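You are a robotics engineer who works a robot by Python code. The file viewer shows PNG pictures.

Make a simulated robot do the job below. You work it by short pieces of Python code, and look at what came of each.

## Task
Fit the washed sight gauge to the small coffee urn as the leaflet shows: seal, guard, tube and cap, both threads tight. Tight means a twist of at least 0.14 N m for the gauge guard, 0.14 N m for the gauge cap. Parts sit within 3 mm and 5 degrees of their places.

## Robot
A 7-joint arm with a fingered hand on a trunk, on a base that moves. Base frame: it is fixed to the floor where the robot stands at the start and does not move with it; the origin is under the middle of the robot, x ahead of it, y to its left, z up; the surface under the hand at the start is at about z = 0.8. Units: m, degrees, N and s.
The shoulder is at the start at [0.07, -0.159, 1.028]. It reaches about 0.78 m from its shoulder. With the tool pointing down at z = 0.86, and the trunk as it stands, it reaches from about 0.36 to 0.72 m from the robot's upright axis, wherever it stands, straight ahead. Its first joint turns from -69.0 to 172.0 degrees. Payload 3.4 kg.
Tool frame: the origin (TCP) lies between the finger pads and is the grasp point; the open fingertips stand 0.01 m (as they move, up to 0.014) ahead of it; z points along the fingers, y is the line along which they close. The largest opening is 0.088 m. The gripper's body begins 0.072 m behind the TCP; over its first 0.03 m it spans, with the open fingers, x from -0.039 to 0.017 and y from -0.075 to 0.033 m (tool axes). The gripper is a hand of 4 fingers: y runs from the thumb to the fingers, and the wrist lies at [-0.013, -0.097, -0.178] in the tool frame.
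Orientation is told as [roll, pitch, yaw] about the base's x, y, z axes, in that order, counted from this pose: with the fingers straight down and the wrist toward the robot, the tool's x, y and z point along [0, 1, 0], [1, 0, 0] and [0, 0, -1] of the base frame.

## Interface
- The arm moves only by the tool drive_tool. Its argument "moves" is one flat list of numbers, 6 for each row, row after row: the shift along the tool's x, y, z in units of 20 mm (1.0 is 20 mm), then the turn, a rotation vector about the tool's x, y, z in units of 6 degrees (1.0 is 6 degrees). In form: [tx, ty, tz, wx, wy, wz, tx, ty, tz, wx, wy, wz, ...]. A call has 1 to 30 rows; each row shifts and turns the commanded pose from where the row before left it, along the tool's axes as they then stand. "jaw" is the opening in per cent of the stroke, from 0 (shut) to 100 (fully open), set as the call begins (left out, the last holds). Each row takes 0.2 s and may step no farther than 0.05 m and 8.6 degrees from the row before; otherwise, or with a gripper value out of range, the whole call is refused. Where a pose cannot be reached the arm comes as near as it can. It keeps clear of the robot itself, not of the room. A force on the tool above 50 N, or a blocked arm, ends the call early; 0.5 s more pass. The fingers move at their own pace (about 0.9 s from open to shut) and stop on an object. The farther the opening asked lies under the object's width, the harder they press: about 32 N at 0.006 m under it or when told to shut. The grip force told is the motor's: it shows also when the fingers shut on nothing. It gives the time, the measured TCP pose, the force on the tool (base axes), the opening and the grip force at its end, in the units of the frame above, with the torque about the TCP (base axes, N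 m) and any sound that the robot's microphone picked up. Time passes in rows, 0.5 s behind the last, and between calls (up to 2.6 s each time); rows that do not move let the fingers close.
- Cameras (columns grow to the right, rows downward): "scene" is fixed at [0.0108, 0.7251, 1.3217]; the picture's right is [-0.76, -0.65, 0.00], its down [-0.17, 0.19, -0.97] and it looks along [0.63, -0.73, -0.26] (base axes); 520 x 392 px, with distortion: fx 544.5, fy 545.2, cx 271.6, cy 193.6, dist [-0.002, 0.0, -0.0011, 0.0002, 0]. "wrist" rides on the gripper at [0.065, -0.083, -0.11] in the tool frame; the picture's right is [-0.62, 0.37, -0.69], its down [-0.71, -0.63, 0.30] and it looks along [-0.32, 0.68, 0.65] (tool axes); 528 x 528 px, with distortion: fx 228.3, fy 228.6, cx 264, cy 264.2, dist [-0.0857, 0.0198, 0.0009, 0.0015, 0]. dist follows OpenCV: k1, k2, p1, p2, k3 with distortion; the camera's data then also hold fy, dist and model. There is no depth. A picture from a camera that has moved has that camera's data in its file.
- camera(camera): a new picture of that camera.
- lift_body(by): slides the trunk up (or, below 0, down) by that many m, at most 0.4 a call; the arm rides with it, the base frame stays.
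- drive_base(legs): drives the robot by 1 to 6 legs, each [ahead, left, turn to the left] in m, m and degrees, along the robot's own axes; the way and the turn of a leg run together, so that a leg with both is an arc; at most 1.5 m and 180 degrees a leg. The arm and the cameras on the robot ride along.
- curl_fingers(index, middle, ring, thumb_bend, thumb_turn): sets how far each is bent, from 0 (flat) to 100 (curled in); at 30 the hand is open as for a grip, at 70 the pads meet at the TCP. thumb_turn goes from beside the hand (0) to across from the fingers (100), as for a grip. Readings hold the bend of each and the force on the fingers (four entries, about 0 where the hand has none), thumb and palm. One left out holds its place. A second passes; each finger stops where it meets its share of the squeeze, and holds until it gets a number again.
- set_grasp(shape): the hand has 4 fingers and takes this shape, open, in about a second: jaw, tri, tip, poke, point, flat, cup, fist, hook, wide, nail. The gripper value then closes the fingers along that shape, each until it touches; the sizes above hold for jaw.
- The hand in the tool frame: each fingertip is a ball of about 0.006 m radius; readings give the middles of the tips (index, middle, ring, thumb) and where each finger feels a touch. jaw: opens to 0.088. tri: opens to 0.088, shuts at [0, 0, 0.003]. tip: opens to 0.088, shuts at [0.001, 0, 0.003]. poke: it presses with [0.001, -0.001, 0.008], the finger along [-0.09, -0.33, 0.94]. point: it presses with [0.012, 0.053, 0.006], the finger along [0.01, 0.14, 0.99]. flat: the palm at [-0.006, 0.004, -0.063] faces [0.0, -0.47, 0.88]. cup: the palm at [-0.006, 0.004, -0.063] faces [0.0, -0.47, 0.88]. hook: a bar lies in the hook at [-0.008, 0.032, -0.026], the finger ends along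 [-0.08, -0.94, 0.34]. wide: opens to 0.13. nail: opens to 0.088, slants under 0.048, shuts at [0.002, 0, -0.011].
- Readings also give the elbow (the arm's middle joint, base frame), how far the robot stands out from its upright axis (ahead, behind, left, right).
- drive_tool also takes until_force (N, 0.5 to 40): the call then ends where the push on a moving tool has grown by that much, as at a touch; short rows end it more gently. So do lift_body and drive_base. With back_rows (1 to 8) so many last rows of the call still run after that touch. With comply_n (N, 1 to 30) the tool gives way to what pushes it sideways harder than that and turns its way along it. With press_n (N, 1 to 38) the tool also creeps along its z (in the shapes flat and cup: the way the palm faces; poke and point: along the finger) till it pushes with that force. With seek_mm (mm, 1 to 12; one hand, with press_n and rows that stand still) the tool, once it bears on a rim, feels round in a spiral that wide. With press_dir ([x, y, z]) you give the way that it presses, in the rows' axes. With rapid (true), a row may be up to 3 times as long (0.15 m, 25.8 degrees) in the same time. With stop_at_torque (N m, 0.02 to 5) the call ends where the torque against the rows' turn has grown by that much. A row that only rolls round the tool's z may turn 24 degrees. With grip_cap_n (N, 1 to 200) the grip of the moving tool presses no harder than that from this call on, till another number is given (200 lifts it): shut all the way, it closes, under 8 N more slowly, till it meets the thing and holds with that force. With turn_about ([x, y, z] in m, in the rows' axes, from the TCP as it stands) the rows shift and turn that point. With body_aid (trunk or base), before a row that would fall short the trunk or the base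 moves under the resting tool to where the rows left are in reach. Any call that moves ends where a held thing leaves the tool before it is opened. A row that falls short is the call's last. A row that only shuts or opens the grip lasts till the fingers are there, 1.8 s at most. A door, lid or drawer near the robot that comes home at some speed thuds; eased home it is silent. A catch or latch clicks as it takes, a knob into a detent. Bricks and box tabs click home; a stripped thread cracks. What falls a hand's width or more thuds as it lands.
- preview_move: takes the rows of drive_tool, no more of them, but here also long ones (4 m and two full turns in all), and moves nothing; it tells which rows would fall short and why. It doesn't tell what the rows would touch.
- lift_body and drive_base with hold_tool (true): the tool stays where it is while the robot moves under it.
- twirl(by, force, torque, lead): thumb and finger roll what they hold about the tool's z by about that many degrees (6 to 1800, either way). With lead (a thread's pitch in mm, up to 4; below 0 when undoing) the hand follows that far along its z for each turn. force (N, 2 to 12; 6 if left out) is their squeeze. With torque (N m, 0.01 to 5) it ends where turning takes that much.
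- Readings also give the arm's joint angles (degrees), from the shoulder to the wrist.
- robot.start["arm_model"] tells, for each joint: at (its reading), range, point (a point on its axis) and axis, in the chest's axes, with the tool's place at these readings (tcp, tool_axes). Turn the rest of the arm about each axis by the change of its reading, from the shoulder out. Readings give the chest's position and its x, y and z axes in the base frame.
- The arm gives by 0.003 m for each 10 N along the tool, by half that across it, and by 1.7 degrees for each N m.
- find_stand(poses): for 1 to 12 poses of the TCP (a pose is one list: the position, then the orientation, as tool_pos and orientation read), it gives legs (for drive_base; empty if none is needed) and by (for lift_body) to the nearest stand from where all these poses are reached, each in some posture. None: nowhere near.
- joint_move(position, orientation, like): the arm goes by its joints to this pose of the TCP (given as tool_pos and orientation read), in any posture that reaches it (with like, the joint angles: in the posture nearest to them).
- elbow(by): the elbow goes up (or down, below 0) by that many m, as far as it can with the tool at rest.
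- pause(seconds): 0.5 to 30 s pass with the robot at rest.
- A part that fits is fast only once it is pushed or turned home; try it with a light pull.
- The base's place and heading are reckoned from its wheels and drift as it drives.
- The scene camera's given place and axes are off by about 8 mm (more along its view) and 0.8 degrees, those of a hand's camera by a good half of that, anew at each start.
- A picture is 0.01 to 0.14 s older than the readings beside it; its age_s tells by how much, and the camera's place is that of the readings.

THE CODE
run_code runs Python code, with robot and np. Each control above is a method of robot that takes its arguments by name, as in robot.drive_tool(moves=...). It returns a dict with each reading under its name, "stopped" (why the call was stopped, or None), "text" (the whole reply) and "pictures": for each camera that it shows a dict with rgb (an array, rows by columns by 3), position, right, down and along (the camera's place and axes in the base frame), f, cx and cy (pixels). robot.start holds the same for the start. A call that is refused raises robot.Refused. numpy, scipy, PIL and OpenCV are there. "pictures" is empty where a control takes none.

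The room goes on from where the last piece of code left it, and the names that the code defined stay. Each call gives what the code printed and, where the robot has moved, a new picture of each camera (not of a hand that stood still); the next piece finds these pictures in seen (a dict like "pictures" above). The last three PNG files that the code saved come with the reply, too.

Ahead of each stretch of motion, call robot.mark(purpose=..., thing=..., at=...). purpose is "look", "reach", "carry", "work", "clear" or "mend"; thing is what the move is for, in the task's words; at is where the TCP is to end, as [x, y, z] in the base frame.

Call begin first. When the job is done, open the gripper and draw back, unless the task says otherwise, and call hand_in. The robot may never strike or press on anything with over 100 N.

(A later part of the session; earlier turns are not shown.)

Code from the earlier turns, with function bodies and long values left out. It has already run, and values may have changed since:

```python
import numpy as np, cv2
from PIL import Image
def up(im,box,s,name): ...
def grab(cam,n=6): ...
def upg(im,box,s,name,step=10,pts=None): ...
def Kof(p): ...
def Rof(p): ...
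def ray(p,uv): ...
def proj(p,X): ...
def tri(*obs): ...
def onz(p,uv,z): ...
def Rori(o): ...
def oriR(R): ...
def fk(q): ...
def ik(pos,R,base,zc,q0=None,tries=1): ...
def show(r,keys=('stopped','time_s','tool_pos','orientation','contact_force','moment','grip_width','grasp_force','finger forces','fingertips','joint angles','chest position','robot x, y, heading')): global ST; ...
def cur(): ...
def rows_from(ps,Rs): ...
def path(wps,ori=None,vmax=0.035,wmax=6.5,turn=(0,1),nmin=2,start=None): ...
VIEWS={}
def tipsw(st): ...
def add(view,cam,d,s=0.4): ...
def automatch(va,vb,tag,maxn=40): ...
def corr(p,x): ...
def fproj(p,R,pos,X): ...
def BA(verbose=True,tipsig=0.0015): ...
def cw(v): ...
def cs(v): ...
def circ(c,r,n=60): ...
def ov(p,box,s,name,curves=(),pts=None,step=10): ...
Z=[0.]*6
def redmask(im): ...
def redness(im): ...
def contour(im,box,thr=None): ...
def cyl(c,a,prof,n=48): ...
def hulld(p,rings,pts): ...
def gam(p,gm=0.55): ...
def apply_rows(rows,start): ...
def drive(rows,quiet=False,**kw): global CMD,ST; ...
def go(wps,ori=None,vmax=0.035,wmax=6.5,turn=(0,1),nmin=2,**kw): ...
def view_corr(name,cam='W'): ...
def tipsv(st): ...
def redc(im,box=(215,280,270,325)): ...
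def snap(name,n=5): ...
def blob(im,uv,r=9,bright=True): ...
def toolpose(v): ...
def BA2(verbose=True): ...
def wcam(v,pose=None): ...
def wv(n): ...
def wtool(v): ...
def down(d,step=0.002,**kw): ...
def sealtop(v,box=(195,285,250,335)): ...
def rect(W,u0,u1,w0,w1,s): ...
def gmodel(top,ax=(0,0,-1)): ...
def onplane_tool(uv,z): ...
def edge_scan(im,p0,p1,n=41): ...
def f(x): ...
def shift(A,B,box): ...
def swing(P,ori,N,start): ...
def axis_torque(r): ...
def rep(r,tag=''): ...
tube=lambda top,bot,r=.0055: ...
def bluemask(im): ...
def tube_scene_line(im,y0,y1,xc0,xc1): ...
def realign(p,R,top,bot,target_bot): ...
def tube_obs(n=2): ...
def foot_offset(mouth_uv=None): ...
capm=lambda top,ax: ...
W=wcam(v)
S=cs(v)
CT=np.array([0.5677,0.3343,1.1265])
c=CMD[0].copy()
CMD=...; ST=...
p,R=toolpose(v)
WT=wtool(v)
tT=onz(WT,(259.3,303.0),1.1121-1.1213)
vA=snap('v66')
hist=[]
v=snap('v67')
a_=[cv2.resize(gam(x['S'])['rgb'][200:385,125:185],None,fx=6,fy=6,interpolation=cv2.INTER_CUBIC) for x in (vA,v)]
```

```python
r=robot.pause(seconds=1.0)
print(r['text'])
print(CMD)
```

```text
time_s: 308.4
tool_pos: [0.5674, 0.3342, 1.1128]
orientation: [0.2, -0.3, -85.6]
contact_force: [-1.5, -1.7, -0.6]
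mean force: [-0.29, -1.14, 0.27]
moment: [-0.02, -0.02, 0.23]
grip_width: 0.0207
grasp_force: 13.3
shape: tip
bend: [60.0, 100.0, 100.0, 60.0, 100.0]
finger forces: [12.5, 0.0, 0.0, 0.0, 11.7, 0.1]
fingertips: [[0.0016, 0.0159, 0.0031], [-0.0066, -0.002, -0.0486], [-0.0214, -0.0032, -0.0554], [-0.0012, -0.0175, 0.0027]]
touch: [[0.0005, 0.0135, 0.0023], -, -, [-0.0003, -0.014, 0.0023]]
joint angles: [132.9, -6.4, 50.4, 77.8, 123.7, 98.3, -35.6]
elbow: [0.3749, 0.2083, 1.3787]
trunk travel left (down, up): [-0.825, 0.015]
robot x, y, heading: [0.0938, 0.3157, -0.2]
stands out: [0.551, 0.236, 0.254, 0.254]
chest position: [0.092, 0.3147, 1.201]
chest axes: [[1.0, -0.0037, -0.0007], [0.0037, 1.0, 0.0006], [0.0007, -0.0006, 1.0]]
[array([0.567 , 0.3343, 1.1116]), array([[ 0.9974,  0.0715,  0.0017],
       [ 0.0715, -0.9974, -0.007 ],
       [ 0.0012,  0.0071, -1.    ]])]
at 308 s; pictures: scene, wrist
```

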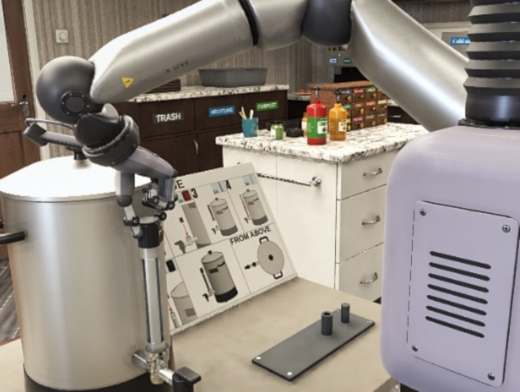

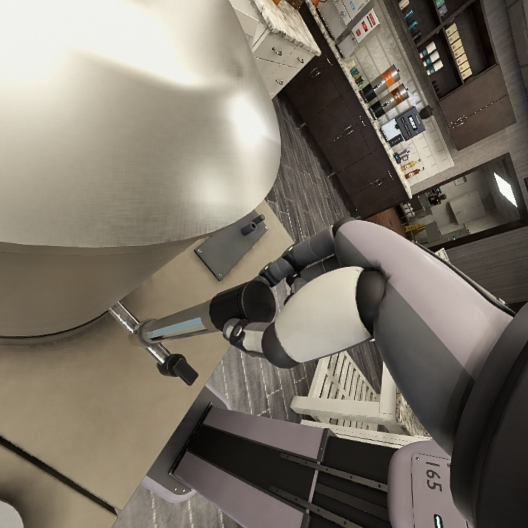

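```python
rows=path([(0.567,0.3343,1.165),(0.560,0.333,1.185),(0.47,0.30,1.20)],[0,0,-60],0.03,5.0,(0.35,1),start=CMD)
print(np.array(rows).reshape(-1,6).round(2))
print(robot.preview_move(moves=[float(x) for x in rows])['text'])
```

```text
[[-0.    0.   -0.22  0.    0.    0.  ]
 [-0.01  0.01 -0.53  0.    0.    0.  ]
 [-0.08  0.02 -0.83  0.    0.    0.  ]
 [-0.29  0.08 -0.87  0.    0.    0.  ]
 [-0.59  0.16 -0.69  0.01  0.   -0.6 ]
 [-0.79  0.16 -0.46  0.01  0.   -0.79]
 [-0.87  0.11 -0.31  0.01  0.   -0.79]
 [-0.9   0.04 -0.23  0.01  0.   -0.79]
 [-0.82 -0.03 -0.16  0.01  0.   -0.71]
 [-0.52 -0.06 -0.09  0.01  0.   -0.45]
 [-0.21 -0.03 -0.03  0.    0.   -0.18]]
every row is in reach
fingertips at the last pose, as now bent (base frame): [[0.479, 0.287, 1.197], [0.463, 0.298, 1.249], [0.451, 0.292, 1.255], [0.461, 0.314, 1.198]]
at 308 s; pictures: scene, wrist
```

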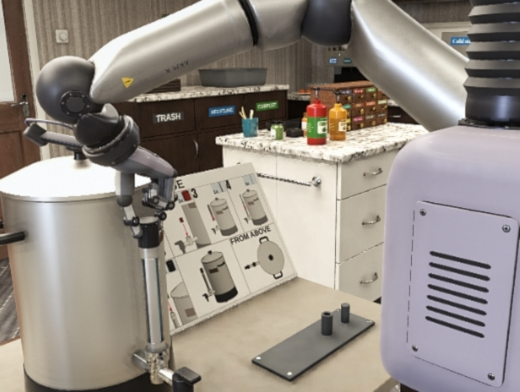

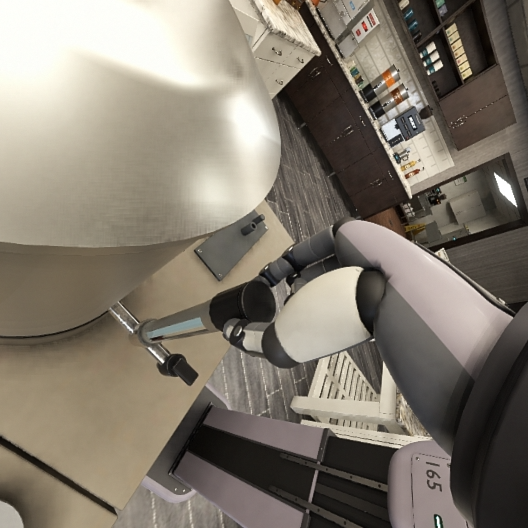

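```python
robot.mark(purpose='clear',thing='gauge cap',at=[0.47,0.30,1.20])
r=drive(Z,quiet=True,jaw=44)
print(r['grip_width'],r['finger forces'] if 'finger forces' in r else '',r['contact_force'],r['moment'],r['stopped'])
if r['grip_width']>0.033:
    r=drive(rows,jaw=44)
```

```text
0.038 [0.0, 0.0, 0.1, 0.0, 0.0, 0.0] [0.6, 0.2, 0.4] [-0.02, 0.02, -0.02] None
stopped None
time_s 312.3
tool_pos [0.4704, 0.2985, 1.2001]
orientation [0.2, 0.3, -60.3]
contact_force [-0.9, -0.2, -0.2]
moment [-0.01, -0.01, -0.02]
grip_width 0.0385
grasp_force 0.1
finger forces [0.1, 0.1, 0.1, 0.0, 0.1, 0.0]
fingertips [[-0.0003, 0.0265, 0.0039], [-0.0075, -0.0023, -0.0402], [-0.0216, -0.0058, -0.0473], [0.0004, -0.026, 0.0019]]
joint angles [153.9, 13.3, 62.4, 109.3, 121.4, 96.4, -47.6]
chest position [0.092, 0.3142, 1.2012]
robot x, y, heading [0.0938, 0.3157, -0.2]
cmd [0.47 0.3  1.2 ] [  0.   0. -60.] err mm [ 0.4 -1.5  0.1]
at 312 s; pictures: scene, wrist
```

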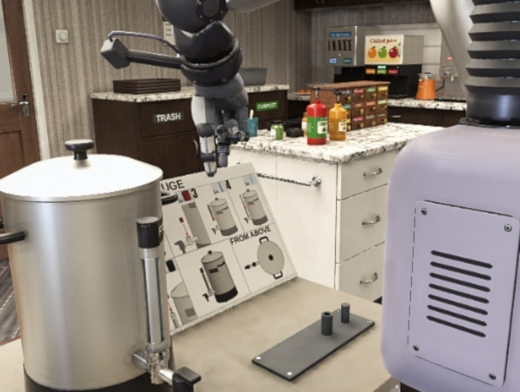

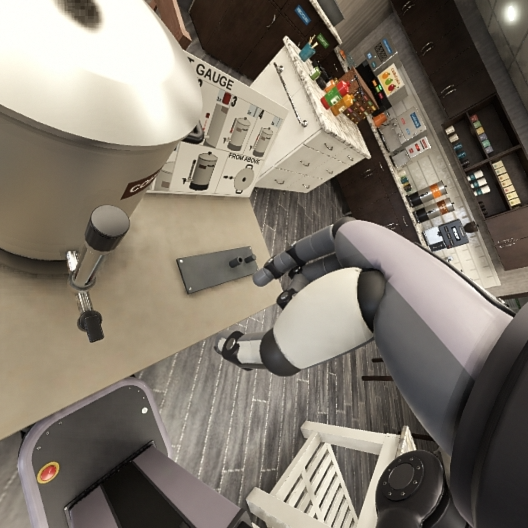

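```python
from PIL import Image
s=robot.camera(camera='scene')['pictures']['scene']['rgb']
w=robot.camera(camera='wrist')['pictures']['wrist']['rgb']
Image.fromarray(s[200:392,100:230]).resize((650,960),Image.LANCZOS).save('a.png')
Image.fromarray(w[180:360,40:180]).resize((700,900),Image.LANCZOS).save('b.png')
```

```text
at 312 s; pictures: a.png, b.png
```

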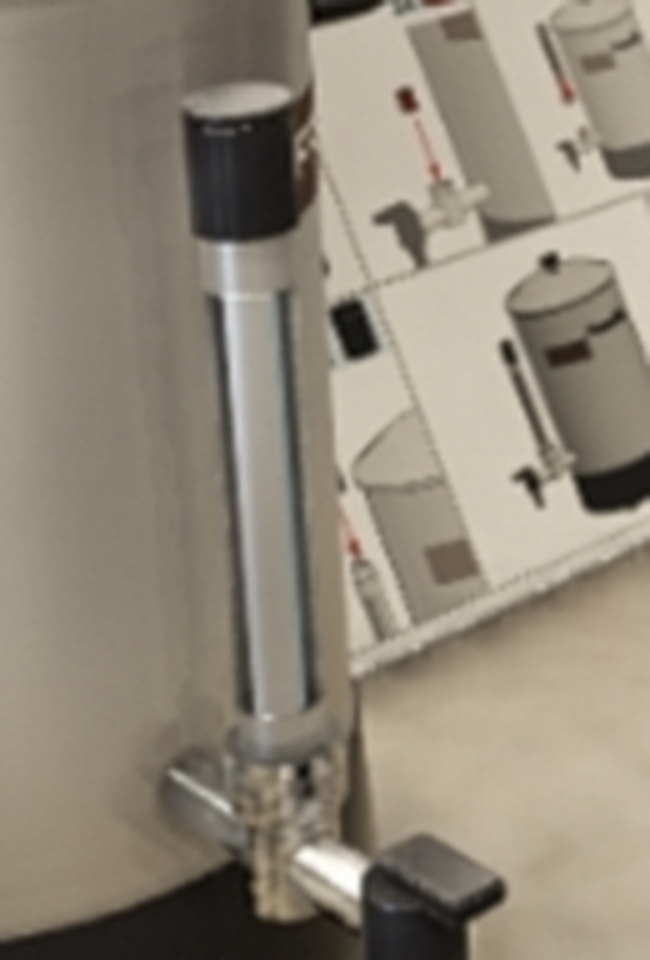

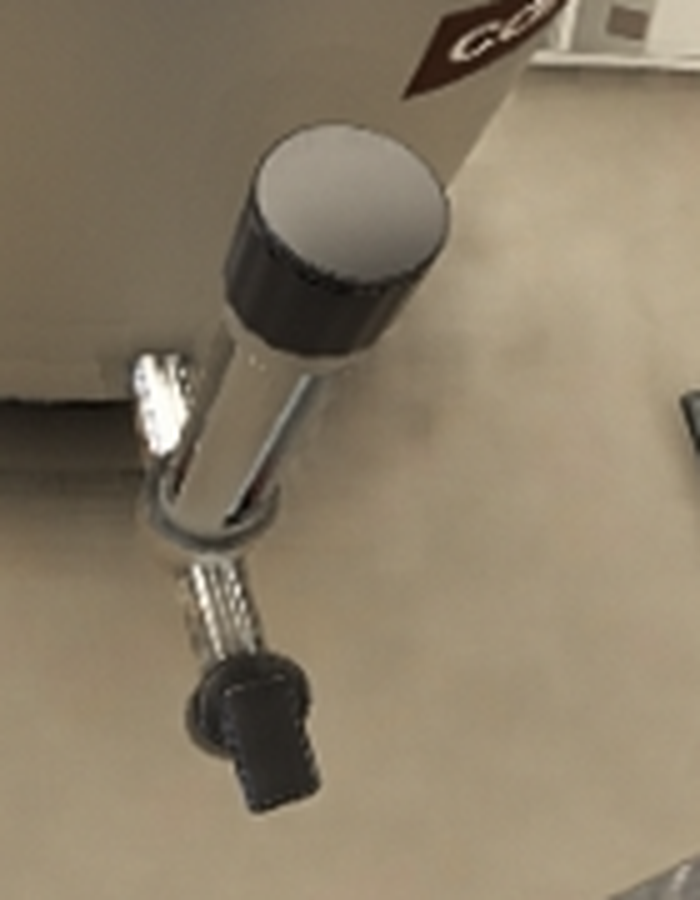

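Request:
hand_in()

```text
Handed in.
```

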